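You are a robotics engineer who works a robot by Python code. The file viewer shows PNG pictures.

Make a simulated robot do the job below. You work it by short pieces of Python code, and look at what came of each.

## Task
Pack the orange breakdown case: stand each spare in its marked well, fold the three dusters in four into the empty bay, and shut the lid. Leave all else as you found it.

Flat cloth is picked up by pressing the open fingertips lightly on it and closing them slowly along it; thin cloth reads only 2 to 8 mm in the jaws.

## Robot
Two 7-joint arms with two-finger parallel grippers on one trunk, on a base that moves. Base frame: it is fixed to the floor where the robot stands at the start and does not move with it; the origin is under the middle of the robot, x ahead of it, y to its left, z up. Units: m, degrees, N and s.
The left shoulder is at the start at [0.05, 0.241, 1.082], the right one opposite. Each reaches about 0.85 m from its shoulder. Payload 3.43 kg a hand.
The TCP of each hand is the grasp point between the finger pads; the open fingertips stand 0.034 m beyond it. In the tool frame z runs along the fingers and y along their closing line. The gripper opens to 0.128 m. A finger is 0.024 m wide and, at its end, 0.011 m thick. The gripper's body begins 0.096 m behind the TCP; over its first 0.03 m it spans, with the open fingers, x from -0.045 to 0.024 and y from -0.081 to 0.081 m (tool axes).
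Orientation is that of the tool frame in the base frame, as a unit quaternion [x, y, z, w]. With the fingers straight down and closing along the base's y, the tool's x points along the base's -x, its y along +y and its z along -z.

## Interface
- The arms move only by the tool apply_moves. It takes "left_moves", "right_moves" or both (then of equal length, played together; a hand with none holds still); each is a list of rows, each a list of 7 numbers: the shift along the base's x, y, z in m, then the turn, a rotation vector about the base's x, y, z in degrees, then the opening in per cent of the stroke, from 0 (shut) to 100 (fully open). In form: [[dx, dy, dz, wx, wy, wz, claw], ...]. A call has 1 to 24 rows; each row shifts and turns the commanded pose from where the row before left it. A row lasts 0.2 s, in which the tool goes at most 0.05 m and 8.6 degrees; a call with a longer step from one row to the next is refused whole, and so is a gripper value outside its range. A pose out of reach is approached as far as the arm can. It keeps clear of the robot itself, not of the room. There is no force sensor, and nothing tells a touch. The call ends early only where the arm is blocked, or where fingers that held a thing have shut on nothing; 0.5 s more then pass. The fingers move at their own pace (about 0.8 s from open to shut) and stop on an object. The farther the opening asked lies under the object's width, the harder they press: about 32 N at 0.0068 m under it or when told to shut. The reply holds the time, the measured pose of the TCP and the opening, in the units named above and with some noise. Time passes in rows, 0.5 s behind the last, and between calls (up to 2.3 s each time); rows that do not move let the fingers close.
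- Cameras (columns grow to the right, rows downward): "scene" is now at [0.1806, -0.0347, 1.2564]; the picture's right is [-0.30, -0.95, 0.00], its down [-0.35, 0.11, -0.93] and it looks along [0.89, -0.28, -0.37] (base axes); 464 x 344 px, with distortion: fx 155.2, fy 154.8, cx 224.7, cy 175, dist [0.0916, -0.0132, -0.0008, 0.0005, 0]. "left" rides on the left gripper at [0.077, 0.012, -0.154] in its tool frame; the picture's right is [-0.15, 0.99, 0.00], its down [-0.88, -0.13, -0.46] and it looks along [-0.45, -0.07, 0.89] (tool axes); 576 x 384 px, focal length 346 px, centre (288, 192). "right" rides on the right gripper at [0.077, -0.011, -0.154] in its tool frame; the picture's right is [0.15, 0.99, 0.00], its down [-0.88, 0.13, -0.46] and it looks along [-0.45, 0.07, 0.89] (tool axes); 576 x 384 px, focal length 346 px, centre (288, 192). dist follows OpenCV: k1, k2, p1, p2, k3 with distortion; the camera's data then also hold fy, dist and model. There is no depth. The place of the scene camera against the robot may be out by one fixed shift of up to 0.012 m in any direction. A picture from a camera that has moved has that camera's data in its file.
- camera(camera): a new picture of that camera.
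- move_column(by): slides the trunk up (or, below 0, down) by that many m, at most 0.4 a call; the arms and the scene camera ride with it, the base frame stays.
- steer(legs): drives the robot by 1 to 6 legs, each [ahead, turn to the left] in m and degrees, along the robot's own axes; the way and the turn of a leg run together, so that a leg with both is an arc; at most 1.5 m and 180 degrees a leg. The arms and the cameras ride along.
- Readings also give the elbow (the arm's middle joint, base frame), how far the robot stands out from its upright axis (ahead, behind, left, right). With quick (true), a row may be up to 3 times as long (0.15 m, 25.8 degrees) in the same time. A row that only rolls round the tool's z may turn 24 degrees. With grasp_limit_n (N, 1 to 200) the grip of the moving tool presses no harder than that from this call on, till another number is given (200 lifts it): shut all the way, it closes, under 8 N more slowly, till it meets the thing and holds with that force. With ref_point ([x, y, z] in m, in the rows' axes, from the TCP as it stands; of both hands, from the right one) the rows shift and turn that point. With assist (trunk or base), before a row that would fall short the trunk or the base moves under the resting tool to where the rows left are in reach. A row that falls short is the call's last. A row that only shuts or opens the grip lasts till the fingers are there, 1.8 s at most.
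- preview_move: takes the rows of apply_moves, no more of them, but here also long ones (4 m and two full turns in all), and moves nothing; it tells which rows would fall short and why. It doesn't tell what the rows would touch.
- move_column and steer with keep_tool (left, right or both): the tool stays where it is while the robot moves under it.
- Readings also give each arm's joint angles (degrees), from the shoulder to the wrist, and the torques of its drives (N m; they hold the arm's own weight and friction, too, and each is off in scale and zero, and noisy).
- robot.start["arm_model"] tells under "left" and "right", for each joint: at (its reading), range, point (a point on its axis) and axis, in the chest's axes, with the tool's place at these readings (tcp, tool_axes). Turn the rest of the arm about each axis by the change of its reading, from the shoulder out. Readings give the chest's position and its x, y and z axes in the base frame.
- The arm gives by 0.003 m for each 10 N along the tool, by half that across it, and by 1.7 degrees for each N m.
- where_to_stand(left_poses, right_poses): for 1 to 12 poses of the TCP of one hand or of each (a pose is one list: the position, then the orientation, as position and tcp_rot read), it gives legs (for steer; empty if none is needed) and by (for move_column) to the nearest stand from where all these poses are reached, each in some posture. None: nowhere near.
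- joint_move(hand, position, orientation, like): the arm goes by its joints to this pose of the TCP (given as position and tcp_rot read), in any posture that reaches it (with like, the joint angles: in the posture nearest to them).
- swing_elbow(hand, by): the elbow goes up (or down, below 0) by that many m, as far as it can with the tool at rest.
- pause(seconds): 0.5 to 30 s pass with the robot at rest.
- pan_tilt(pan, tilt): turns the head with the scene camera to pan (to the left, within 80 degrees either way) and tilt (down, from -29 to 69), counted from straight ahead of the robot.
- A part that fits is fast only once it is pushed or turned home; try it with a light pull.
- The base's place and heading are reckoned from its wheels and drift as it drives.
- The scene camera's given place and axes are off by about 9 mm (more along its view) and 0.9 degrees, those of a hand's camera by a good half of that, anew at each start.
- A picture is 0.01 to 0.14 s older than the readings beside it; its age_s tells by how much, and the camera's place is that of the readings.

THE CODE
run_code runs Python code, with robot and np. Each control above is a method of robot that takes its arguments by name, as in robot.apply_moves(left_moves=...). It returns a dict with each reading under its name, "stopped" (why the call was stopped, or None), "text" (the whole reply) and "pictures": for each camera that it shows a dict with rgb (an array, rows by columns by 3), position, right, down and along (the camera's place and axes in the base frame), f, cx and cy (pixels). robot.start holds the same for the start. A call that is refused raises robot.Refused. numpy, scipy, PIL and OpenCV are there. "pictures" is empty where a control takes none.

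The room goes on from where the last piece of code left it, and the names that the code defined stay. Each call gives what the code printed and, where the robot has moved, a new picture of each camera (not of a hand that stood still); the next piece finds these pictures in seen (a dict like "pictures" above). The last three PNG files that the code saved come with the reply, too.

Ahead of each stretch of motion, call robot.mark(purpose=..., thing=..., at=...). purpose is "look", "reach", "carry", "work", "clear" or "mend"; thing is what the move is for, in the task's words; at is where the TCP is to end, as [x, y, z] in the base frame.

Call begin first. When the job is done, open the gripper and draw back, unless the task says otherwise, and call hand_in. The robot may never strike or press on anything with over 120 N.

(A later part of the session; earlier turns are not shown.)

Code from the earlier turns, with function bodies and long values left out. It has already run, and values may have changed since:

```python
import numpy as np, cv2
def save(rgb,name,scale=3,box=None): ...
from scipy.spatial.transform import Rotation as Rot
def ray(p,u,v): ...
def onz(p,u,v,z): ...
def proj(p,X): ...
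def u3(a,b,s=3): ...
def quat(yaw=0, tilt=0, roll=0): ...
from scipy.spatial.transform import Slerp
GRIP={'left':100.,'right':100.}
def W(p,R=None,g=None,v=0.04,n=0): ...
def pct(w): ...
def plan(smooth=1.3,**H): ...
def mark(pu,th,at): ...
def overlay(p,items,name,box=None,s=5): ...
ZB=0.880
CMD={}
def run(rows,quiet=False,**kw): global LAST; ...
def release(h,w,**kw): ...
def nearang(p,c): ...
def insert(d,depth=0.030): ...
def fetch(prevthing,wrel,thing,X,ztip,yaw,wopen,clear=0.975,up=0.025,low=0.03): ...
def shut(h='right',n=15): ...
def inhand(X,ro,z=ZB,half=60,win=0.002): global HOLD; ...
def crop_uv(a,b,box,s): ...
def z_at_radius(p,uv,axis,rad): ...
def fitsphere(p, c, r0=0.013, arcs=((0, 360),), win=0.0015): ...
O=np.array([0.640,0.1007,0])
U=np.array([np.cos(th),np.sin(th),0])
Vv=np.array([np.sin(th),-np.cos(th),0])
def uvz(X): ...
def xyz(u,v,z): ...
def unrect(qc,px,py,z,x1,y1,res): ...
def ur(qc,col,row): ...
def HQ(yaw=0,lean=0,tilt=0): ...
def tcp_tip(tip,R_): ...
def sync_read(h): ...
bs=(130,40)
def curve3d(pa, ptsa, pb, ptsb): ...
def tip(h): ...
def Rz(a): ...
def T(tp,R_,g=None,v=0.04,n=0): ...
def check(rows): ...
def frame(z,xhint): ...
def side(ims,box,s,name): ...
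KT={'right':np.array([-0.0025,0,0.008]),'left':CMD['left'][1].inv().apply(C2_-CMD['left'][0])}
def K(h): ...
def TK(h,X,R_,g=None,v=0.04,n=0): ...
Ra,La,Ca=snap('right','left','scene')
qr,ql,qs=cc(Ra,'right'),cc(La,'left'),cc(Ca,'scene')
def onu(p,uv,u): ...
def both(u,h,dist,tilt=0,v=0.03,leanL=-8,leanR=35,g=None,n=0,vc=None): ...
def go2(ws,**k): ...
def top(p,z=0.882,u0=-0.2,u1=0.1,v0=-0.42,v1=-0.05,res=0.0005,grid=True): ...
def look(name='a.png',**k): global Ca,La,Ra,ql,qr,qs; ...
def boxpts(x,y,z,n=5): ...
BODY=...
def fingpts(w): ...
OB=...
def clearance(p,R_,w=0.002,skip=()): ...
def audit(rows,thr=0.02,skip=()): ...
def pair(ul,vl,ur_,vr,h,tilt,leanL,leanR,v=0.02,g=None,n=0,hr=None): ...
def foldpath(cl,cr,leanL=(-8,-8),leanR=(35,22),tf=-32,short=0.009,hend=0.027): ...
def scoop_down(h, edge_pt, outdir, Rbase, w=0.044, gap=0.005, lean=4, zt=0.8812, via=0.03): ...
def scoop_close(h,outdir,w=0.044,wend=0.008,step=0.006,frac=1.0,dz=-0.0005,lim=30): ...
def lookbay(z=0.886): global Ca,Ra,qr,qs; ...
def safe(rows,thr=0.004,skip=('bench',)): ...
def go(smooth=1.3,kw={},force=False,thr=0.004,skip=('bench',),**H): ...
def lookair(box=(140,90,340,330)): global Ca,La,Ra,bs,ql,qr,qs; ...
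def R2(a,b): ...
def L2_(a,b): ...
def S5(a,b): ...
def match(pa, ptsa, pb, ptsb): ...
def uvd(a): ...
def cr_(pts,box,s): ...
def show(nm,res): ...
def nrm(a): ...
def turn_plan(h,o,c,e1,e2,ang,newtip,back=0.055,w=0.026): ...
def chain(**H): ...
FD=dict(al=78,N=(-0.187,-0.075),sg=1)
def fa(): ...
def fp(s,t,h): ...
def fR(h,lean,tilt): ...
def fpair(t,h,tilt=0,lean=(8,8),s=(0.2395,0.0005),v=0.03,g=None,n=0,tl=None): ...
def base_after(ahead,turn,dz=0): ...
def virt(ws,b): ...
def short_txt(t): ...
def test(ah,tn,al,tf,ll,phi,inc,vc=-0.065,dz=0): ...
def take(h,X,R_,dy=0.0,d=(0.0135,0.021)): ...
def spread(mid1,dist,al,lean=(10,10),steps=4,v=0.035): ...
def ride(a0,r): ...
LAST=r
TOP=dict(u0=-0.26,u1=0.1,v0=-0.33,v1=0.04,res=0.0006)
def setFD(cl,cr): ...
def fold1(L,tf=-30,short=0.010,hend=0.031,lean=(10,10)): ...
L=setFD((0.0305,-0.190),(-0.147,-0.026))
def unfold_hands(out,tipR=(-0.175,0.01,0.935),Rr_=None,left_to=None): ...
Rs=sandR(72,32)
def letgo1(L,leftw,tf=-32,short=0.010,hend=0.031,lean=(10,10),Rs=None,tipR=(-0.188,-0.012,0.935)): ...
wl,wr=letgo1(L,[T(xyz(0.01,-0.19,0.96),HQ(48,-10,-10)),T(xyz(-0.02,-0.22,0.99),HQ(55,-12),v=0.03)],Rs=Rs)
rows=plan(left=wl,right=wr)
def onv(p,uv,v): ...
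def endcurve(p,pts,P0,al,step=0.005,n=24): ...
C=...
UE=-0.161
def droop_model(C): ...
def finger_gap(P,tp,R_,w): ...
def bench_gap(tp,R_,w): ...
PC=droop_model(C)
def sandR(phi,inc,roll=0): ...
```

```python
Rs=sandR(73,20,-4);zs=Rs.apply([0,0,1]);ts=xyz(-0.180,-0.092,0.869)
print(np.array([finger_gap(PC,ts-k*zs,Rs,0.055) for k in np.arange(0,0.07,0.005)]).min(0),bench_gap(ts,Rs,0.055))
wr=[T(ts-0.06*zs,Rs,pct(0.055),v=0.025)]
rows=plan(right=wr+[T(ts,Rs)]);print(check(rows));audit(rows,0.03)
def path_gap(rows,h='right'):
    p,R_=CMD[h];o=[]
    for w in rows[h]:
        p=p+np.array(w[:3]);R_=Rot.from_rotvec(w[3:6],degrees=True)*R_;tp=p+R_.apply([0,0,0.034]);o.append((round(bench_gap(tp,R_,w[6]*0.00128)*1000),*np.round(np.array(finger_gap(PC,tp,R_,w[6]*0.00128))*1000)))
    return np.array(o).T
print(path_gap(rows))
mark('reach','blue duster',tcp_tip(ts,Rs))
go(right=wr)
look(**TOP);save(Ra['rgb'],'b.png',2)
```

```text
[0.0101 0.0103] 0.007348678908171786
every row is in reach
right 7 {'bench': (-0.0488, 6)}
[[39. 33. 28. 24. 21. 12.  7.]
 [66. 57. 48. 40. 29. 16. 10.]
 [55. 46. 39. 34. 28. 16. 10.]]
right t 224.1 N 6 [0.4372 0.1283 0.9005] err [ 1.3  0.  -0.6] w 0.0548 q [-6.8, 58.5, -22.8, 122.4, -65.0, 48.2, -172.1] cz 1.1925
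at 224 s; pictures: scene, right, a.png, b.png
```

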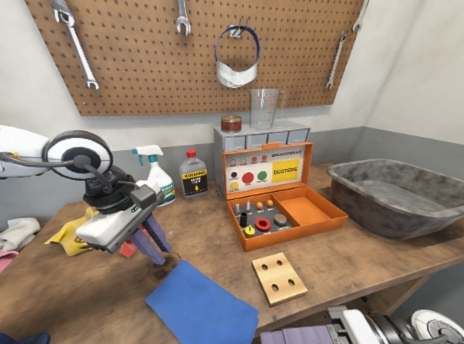

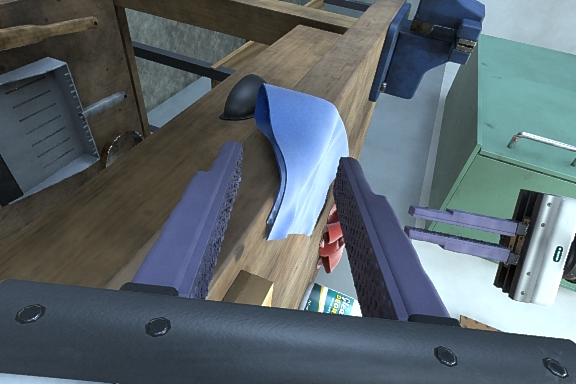

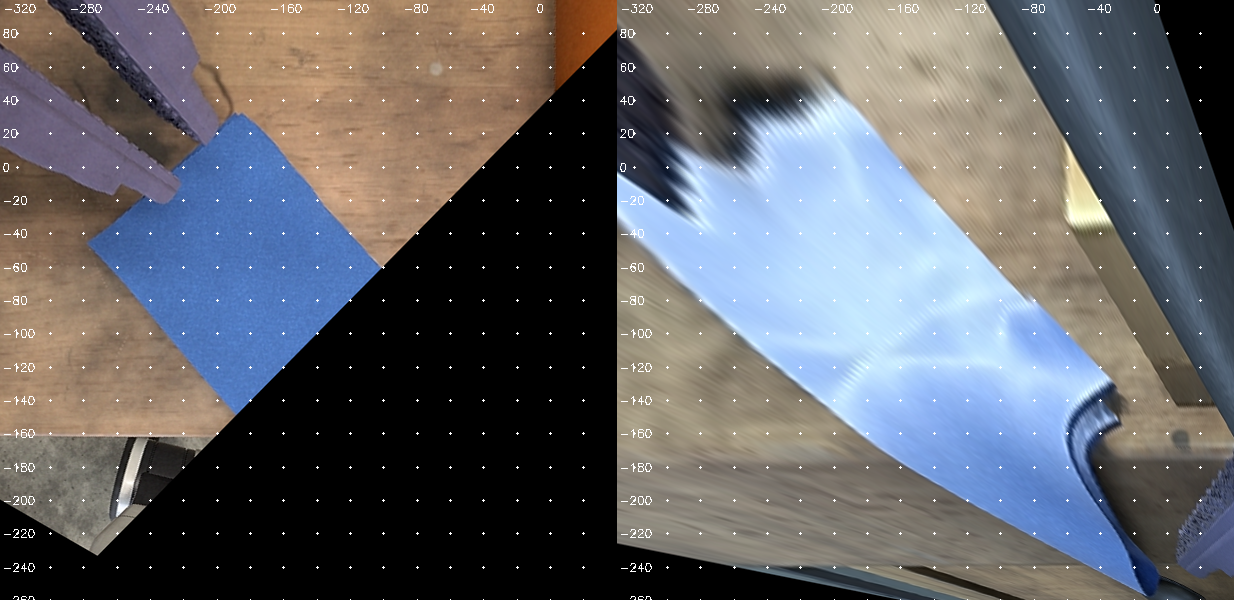

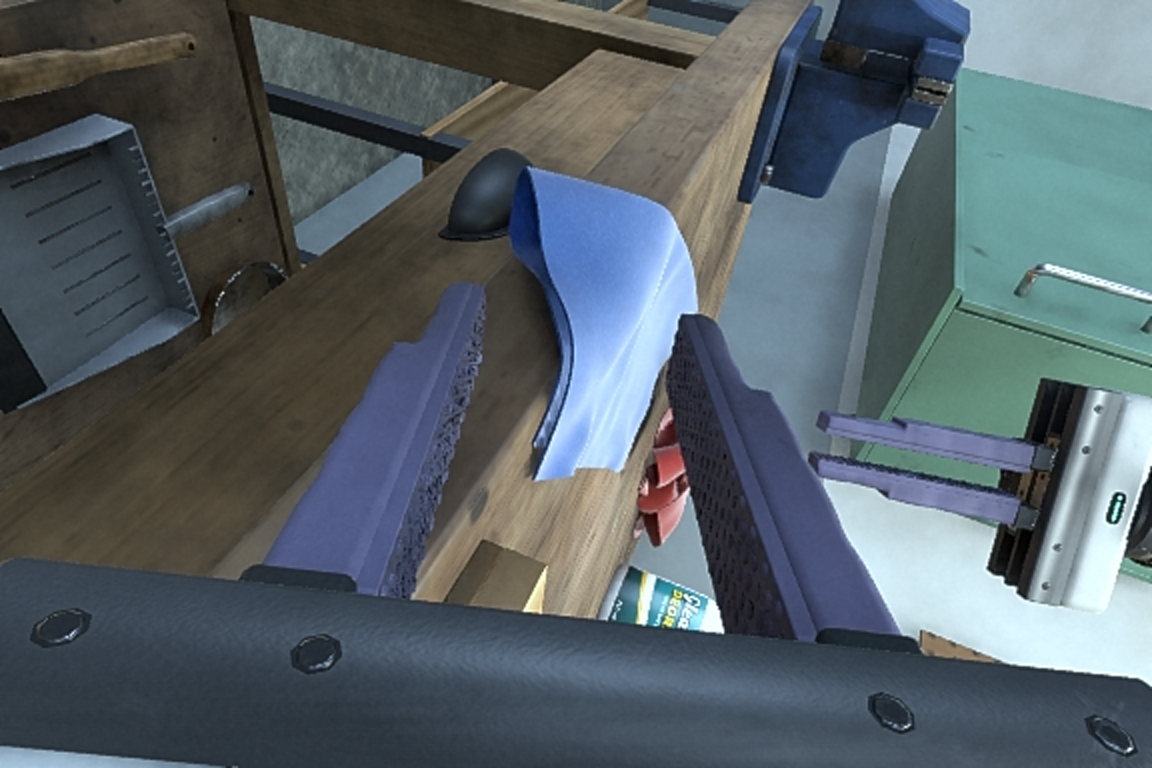

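```python
print(uvz(LAST['right_elbow']))
overlay(qr,[(C,(255,255,0)),(np.array([xyz(UE,v,0.88) for v in np.arange(-0.4,0.1,0.01)]),(255,0,0)),(np.array([ts+Rs.apply([x,y,0]) for x in np.linspace(-.012,.012,5) for y in (-.0275,-.0385,.0275,.0385)]),(0,255,0))],'a.png',(200,50,400,270),5)
for X in [(-0.204,-0.11,0.8373)]: print(proj(qr,xyz(*X)[None])*2)
for v in (-0.10,-0.11,-0.12): print(uvz(onv(qr,u3(528,167,2),v)))
```

```text
[-0.5433  0.3202  1.023 ]
[[525.1299 166.6329]]
[-0.2097 -0.1     0.8428]
[-0.2043 -0.11    0.8383]
[-0.1989 -0.12    0.8338]
at 224 s; pictures: a.png
```

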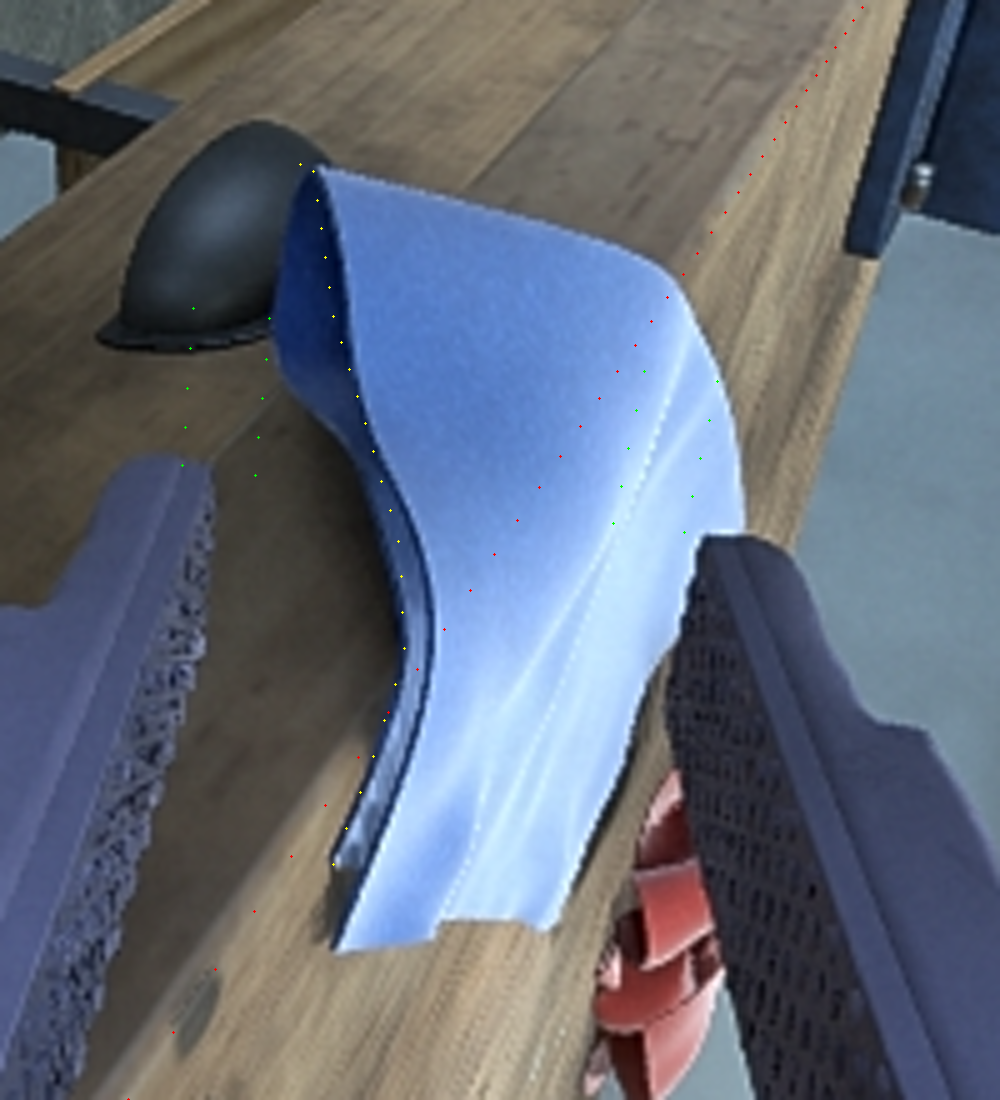

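```python
for v in (-0.08,-0.09,-0.10): X=onv(qr,crop_uv(277,355,(200,50,400,270),5),v);print(uvz(X),Rs.inv().apply(X-ts))
ts2=ts+Rs.apply([0,-0.004,0]);te=xyz(-0.1815,-0.093,0.880)
print(bench_gap(ts2,Rs,0.064),bench_gap(te,Rs,0.002))
go(right=[T(ts2,Rs,pct(0.064),v=0.018)])
d=te-ts2;rows=[[*map(float,d*k),0,0,0,pct(w)] for k,w in ((0.2,0.05),(0.3,0.036),(0.3,0.024),(0.2,0.014))]+[[0,0,0,0,0,0,0]]
run({'right':rows},grasp_limit_n=30)
look(**TOP);save(Ra['rgb'],'b.png',2)
```

```text
[-0.1907 -0.08    0.8466] [ 0.0086 -0.0255 -0.0061]
[-0.1838 -0.09    0.8418] [ 0.0049 -0.0263  0.0065]
[-0.1768 -0.1     0.837 ] [ 0.0012 -0.0271  0.019 ]
0.007116112029433436 0.009111786685283396
right t 225.4 N 5 [0.4581 0.1797 0.8765] err [ 0.8  0.7 -0.4] w 0.0638 q [0.4, 49.4, -33.8, 120.3, -77.7, 45.1, -164.8] cz 1.1924
right t 227.5 N 5 [0.457  0.182  0.8915] err [ 0.8  0.5 -0.1] w 0.0029 q [0.9, 50.4, -33.4, 122.8, -78.3, 44.6, -161.9] cz 1.1924
at 228 s; pictures: scene, right, a.png, b.png
```

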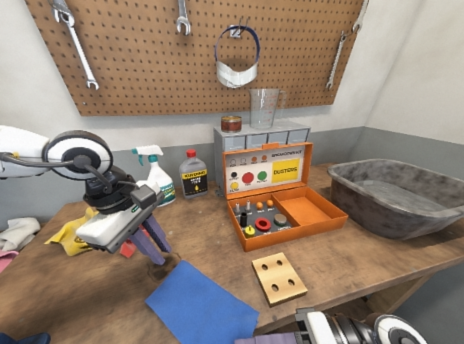

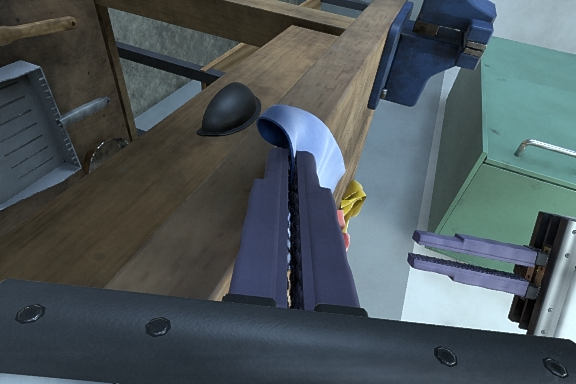

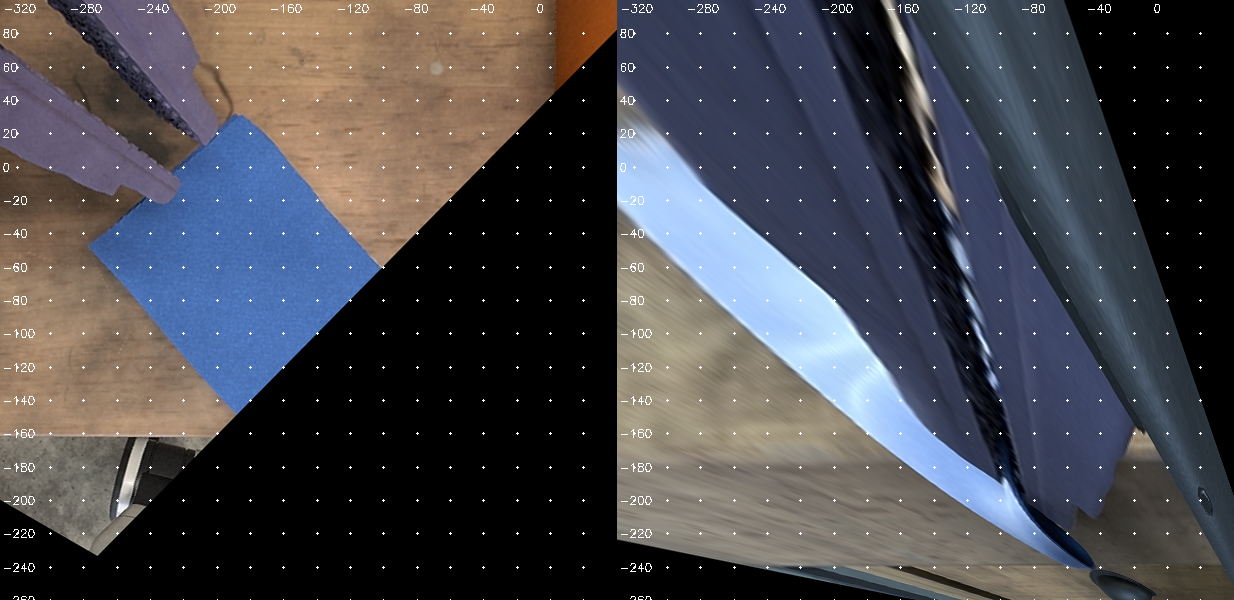

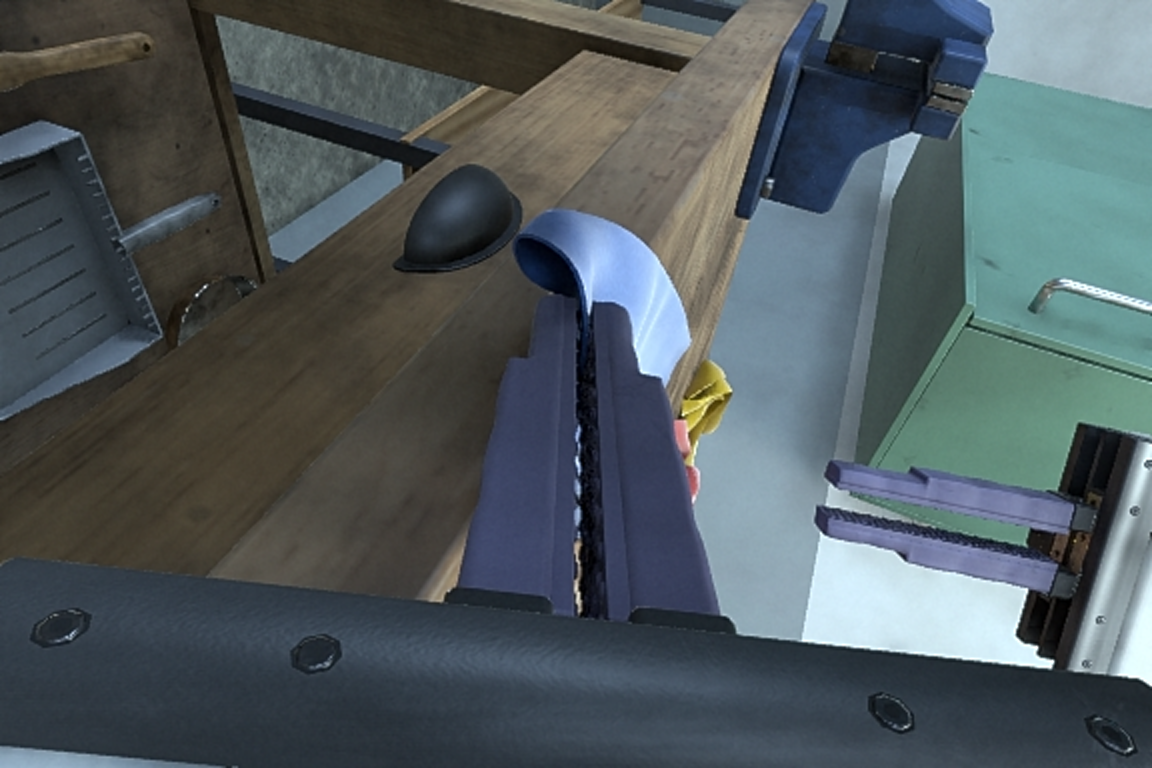

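```python
KT['right']=np.array([0.004,0,0.008])
def BR(roll=0,tilt=30,yaw=0): return Rz(-5.6+yaw)*Rot.from_euler('x',roll,degrees=True)*Rot.from_euler('y',-tilt,degrees=True)*quat(-180)
def hangR(yaw,tl=30): return BR(0,tl,yaw+180)
def carry_path(Rs,al,endK,tl=30):
    Rh=hangR(-90+al,tl);sl=Slerp([0,1],Rot.concatenate([Rs,Rh]))
    return [T(xyz(-0.172,-0.10,0.925),sl(0.2),v=0.02),T(xyz(-0.125,-0.125,1.02),sl(0.65),v=0.03),T(xyz(-0.07,-0.12,1.13),hangR(-90+al-20,tl),v=0.035),
            T(xyz(-0.02,-0.02,1.215),hangR(-115,tl),v=0.035),TK('right',endK,hangR(-180,tl),v=0.035)]
wr=carry_path(Rs,FD['al'],xyz(0.09,0.245,1.215))
wl=[W(),T(xyz(0.03,-0.31,1.0),HQ(80,-10,8))]+[W()]*3
rows=plan(left=wl,right=wr);print(check(rows));audit(rows,0.03)
```

```text
Traceback (most recent call last):
  File "code126", line 9, in <module>
    wl=[W(),T(xyz(0.03,-0.31,1.0),HQ(80,-10,8))]+[W()]*3
        ~^^
TypeError: W() missing 1 required positional argument: 'p'
at 228 s; pictures: none, as the robot has not moved
```

```python
HOLD=W(None)
wl=[T(xyz(-0.005,-0.25,0.995),HQ(62,-12,2)),T(xyz(0.03,-0.31,1.0),HQ(80,-10,8))]+[HOLD]*3
rows=plan(left=wl,right=wr);print(check(rows));audit(rows,0.03)
print(hangR(-180).as_matrix(),HQ(-180,0,30).as_matrix())
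```

```text
every row is in reach
left 28 {}
right 28 {'bench': (-0.0215, 0)}
[[ 0.8619 -0.0976  0.4976]
 [-0.0845 -0.9952 -0.0488]
 [ 0.5     0.     -0.866 ]] [[ 0.8619 -0.0976  0.4976]
 [-0.0845 -0.9952 -0.0488]
 [ 0.5     0.     -0.866 ]]
at 228 s; pictures: scene
```

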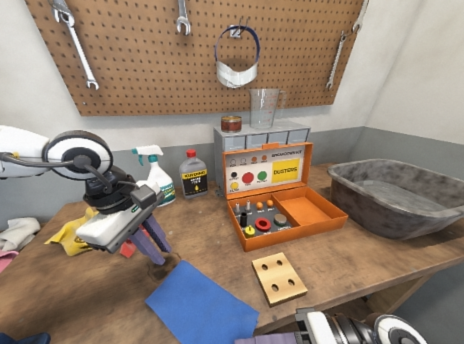

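```python
print(path_gap(rows)[0])
mark('carry','blue duster',wr[-1]['p'])
go(left=wl,right=wr)
lookair((240,40,400,260))
```

```text
[  8.  13.  28.  47.  69.  91. 113. 137. 162. 187. 213. 238. 254. 267. 279. 292. 305. 317. 327. 326. 323. 320. 317. 314. 311. 308. 306. 304.]
left t 234.0 N 28 [0.6966 0.412  1.0347] err [ 0.6 -0.6  1.5] w 0.0149 q [127.9, 56.6, -123.0, 112.0, -74.1, 70.1, -38.8] cz 1.1914
right t 234.0 N 28 [ 0.6991 -0.1519  1.2197] err [ 0.9 -0.7 -0.2] w 0.0029 q [106.1, 38.2, -71.2, 65.3, -98.1, 92.5, 14.2] cz 1.1914
at 234 s; pictures: scene, right, left, a.png, b.png, c.png
```

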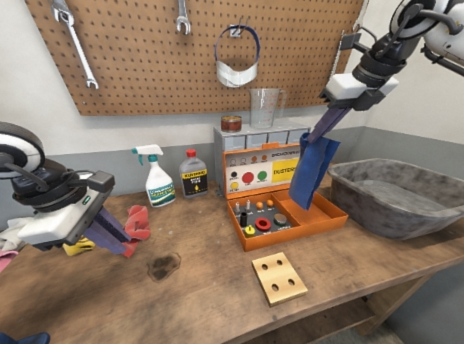

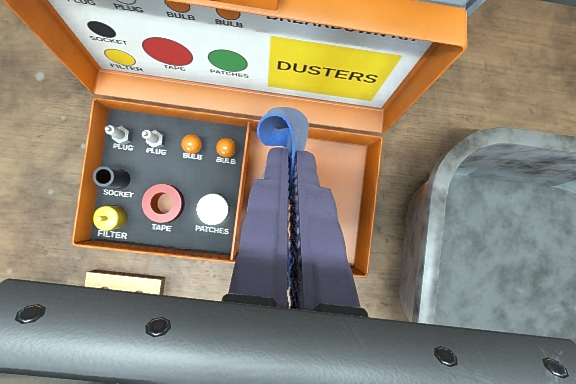

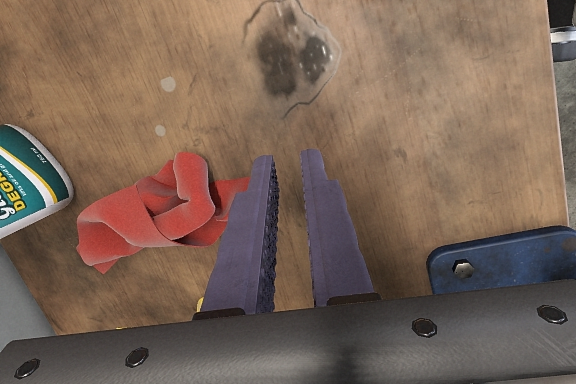

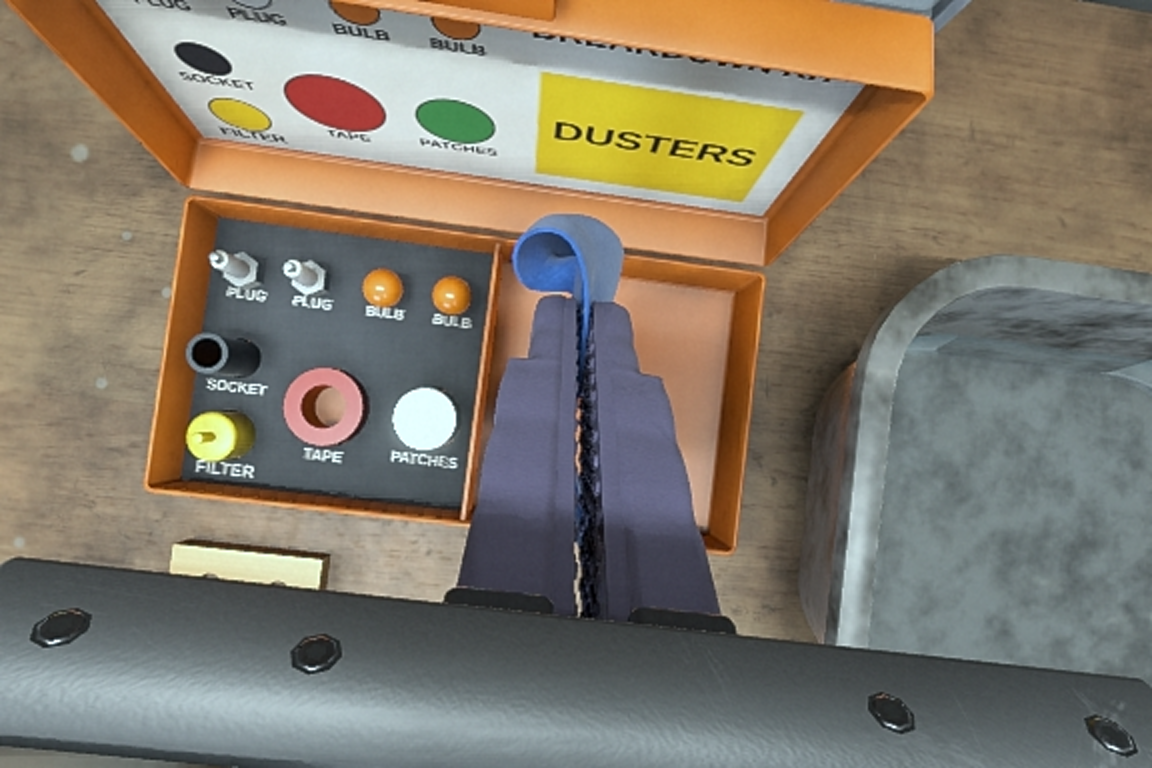

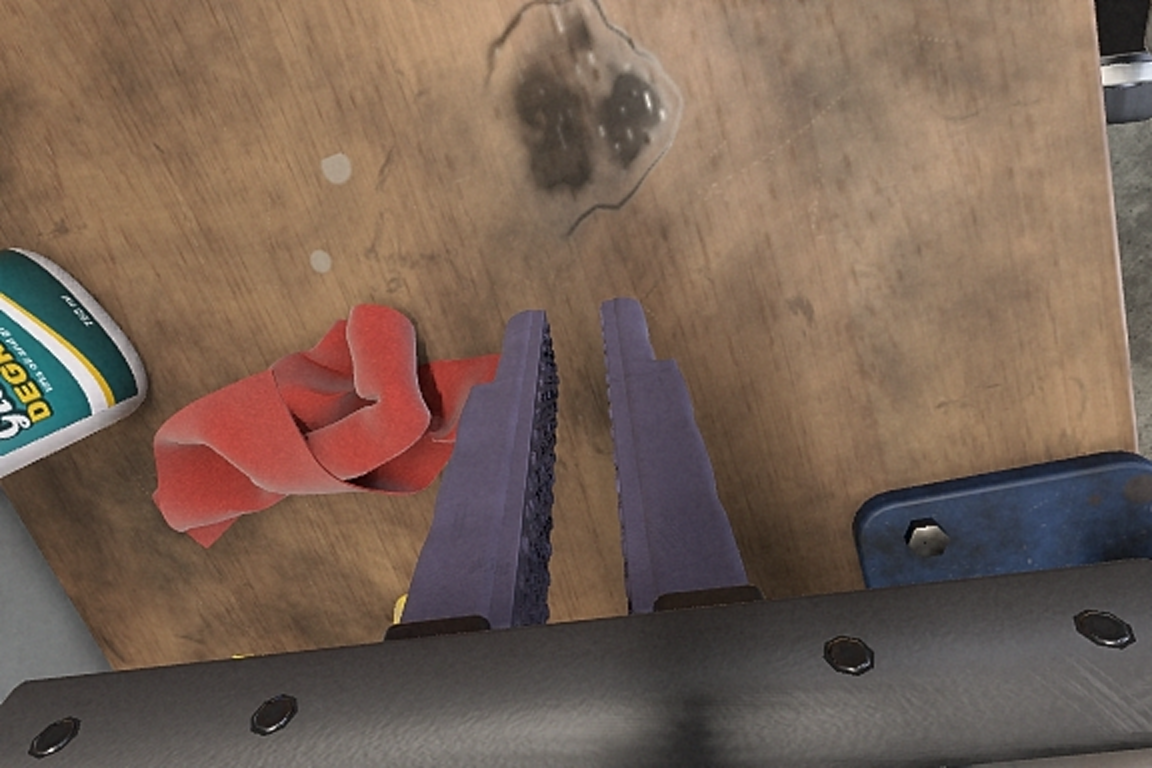

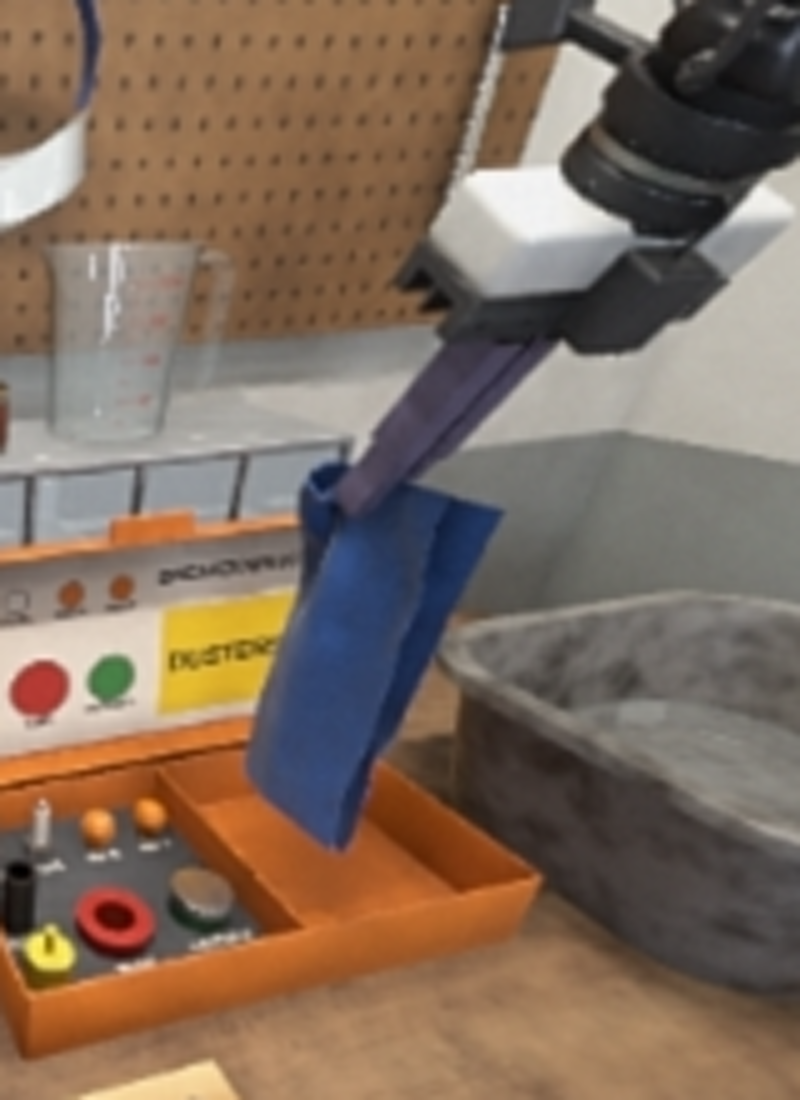

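```python
qs1=qs
save(Ca['rgb'],'c.png',10,(280,120,350,220));save(Ra['rgb'],'b.png',8,(240,90,340,190))
for v in (0.235,0.245,0.255):
    print(v,[np.round(uvz(onv(qs,crop_uv(*q,bs,5),v)),3) for q in [(248,780),(336,853),(447,497),(503,510),(305,485)]])
print(uvz(tip('right')),uvz(K('right')),uvz(qs['position']),uvz(qr['position']))
for q in [(148,488),(737,553),(765,275),(187,197),(468,521)]: print(uvz(onz(qr,*u3(*q,2),0.941)),(proj(qs,onz(qr,*u3(*q,2),0.941)[None])[0]-bs[:2])*5)
```

```text
0.235 [array([0.119, 0.235, 0.966]), array([0.028, 0.235, 0.971]), array([0.035, 0.235, 1.213]), array([0.004, 0.235, 1.215]), array([0.134, 0.235, 1.194])]
0.245 [array([0.13 , 0.245, 0.956]), array([0.037, 0.245, 0.961]), array([0.043, 0.245, 1.21 ]), array([0.012, 0.245, 1.212]), array([0.145, 0.245, 1.19 ])]
0.255 [array([0.14 , 0.255, 0.946]), array([0.045, 0.255, 0.951]), array([0.052, 0.255, 1.206]), array([0.02 , 0.255, 1.209]), array([0.157, 0.255, 1.186])]
[0.0995 0.245  1.1905] [0.09  0.245 1.215] [-0.2877 -0.1413  1.3436] [0.079  0.2358 1.3937]
[0.0029 0.0068 0.941 ] [ 30.4015 987.7424]
[0.0011 0.3846 0.941 ] [542.4792 871.4912]
[0.1877 0.3837 0.941 ] [337.8508 727.7704]
[0.1883 0.005  0.941 ] [-62.1213 800.5168]
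[0.0034 0.2066 0.941 ] [313.6595 919.0854]
at 234 s; pictures: c.png, b.png
```

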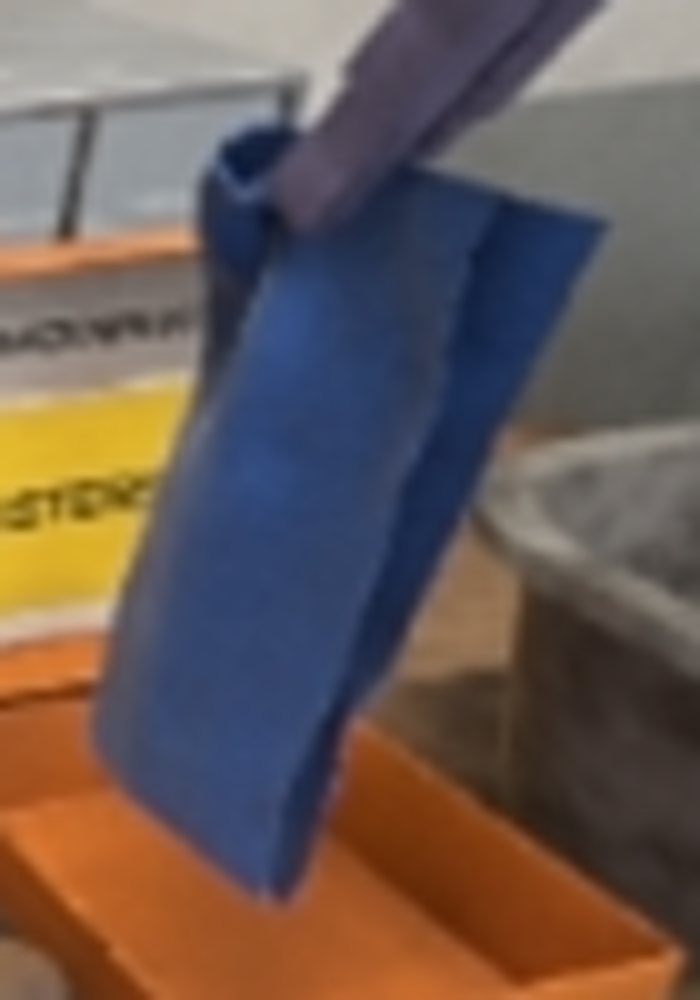

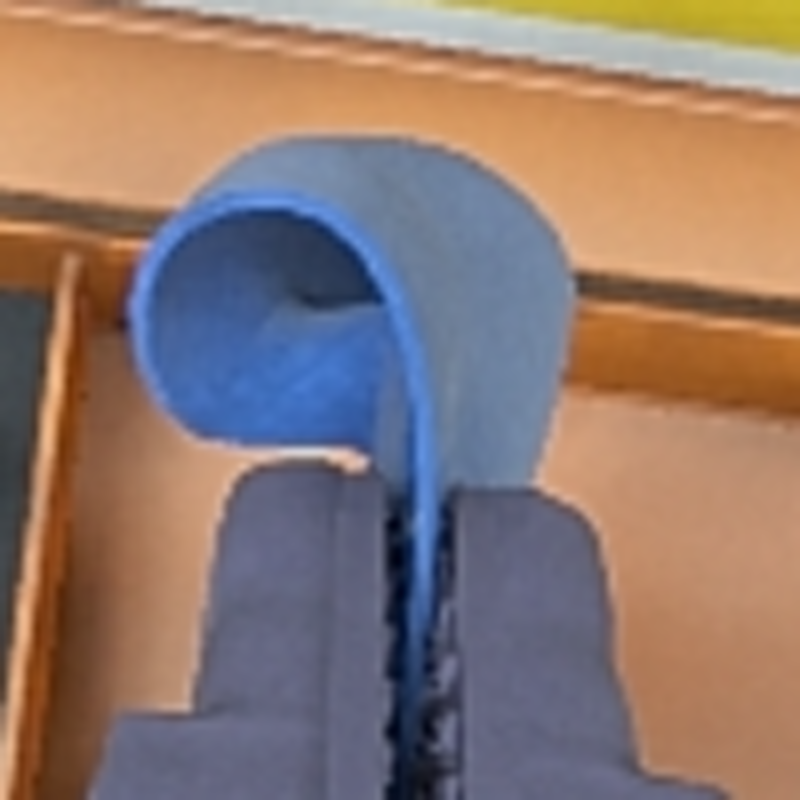

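```python
OB.update(div=((0,0.187),(0.197,0.206),0.941),rw=((0,0.187),(0.376,0.385),0.941))
ZF=0.8845
def bk(v,h,roll=0,u=0.097,sp=0.02,z0=None,g=None,tl=30): return TK('right',xyz(u,v,(ZF if z0 is None else z0)+h),BR(roll,tl),g,sp)
E=0.239
lay=[bk(E+0.005,0.262,sp=0.025),bk(E+0.012,0.243,sp=.012),bk(E+0.043,0.222,sp=.018),bk(E+0.136,0.122,sp=.02)]
back=[bk(E+0.110,0.113,-4),bk(E+0.065,0.094,-12),bk(E+0.028,0.060,-21),bk(E+0.010,0.036,-25,sp=0.014)]
rows=plan(right=lay+back);print(check(rows));audit(rows,0.04)
mark('work','blue duster',lay[-1]['p'])
go(right=lay)
lookbay();save(Ca['rgb'],'c.png',8,(260,130,380,250))
```

```text
every row is in reach
right 24 {'bench': (0.0078, 23), 'front': (0.0047, 23), 'rw': (0.0298, 15), 'div': (0.0084, 23), 'spares2': (0.0249, 23), 'tub': (0.0097, 13)}
Traceback (most recent call last):
  File "code130", line 9, in <module>
    go(right=lay)
    ~~^^^^^^^^^^^
  File "code85", line 14, in go
    if ('every row' not in txt or bad) and not force: raise RuntimeError('not moved: '+txt+str(bad))
                                                      ^^^^^^^^^^^^^^^^^^^^^^^^^^^^^^^^^^^^^^^^^^^^^^
RuntimeError: not moved: every row is in reach{('right', 'tub'): (0.003, 14)}
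at 236 s; pictures: scene
```

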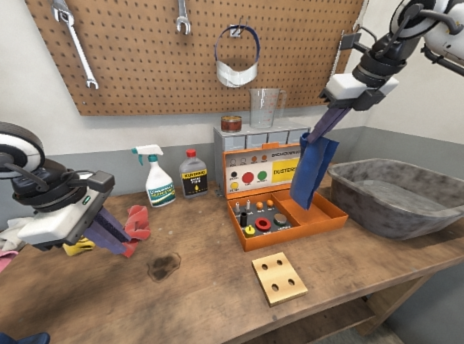

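```python
lookair((290,130,464,260))
for z in (1.0,1.015,1.03,1.045):
    print(z,[np.round(uvz(onz(qr,*u3(*q,2),z)),3) for q in [(838,640),(848,500),(860,380),(900,305),(990,257)]])
P=np.array([onz(qr,*u3(*q,2),z) for q in [(838,640),(843,570),(848,500),(853,440),(860,380),(875,340),(900,305),(940,275),(990,257)] for z in (1.03,)])
P2=np.array([onz(qr,*u3(*q,2),z) for q in [(838,640),(843,570),(848,500),(853,440),(860,380),(875,340),(900,305),(940,275),(990,257)] for z in (1.0,)])
overlay(qs,[(P,(255,0,0)),(P2,(0,255,0))],'c.png',(310,140,464,260),7)
```

```text
1.0 [array([-0.032,  0.43 ,  1.   ]), array([0.049, 0.427, 1.   ]), array([0.119, 0.427, 1.   ]), array([0.167, 0.447, 1.   ]), array([0.203, 0.5  , 1.   ])]
1.015 [array([-0.028,  0.422,  1.015]), array([0.05 , 0.42 , 1.015]), array([0.118, 0.42 , 1.015]), array([0.163, 0.439, 1.015]), array([0.198, 0.49 , 1.015])]
1.03 [array([-0.024,  0.415,  1.03 ]), array([0.051, 0.413, 1.03 ]), array([0.116, 0.413, 1.03 ]), array([0.16 , 0.431, 1.03 ]), array([0.193, 0.48 , 1.03 ])]
1.045 [array([-0.02 ,  0.408,  1.045]), array([0.052, 0.405, 1.045]), array([0.115, 0.405, 1.045]), array([0.157, 0.423, 1.045]), array([0.189, 0.47 , 1.045])]
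at 236 s; pictures: a.png, b.png, c.png
```

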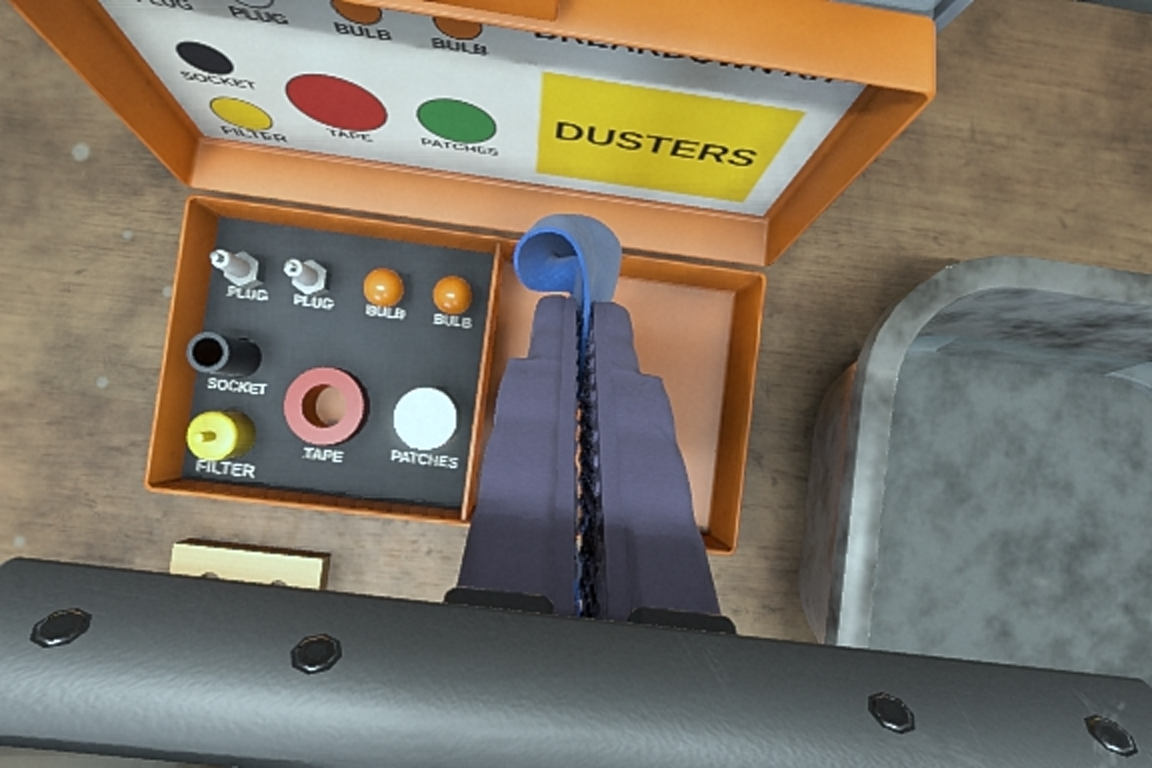

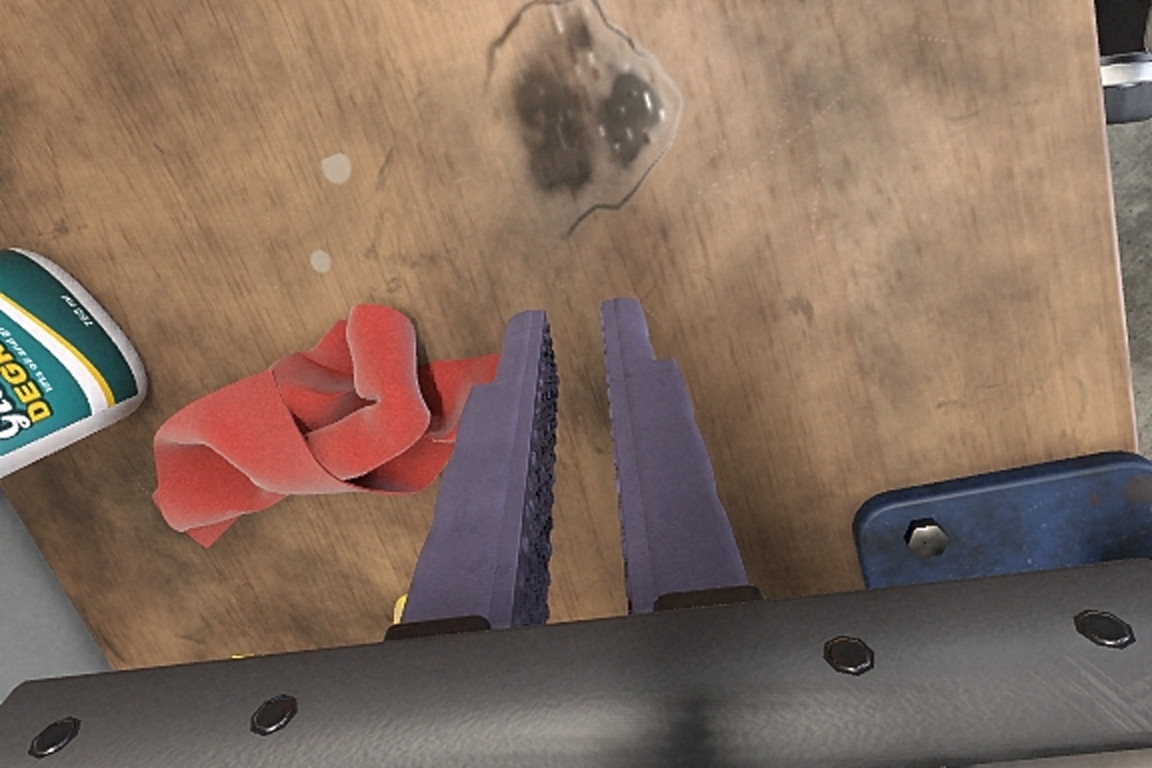

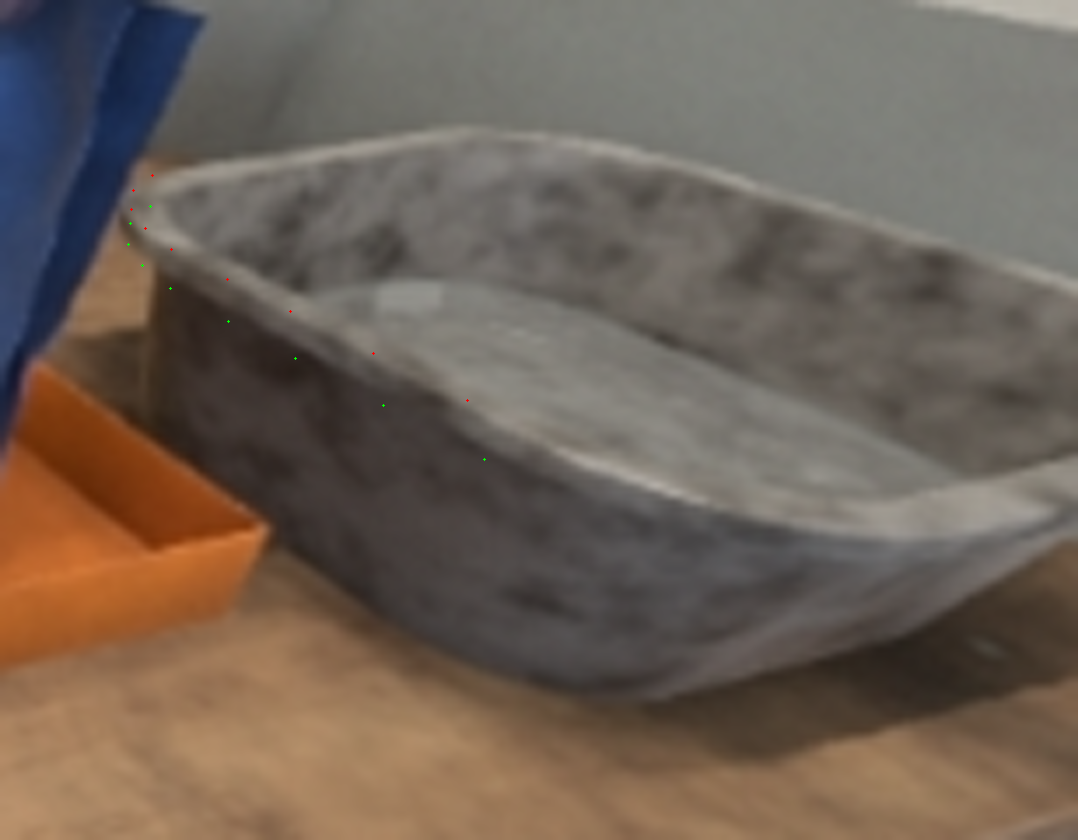

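```python
OB['tub']=((-0.12,0.25),(0.41,0.8),1.027)
go(right=lay)
lookbay();save(Ca['rgb'],'c.png',8,(260,130,380,250))
```

```text
right t 239.9 N 15 [ 0.6931 -0.2815  1.0111] err [ 0.6 -0.3 -0.3] w 0.0029 q [83.6, 49.0, -72.3, 59.5, -98.3, 69.1, -3.9] cz 1.1915
at 240 s; pictures: scene, right, a.png, b.png, c.png
```

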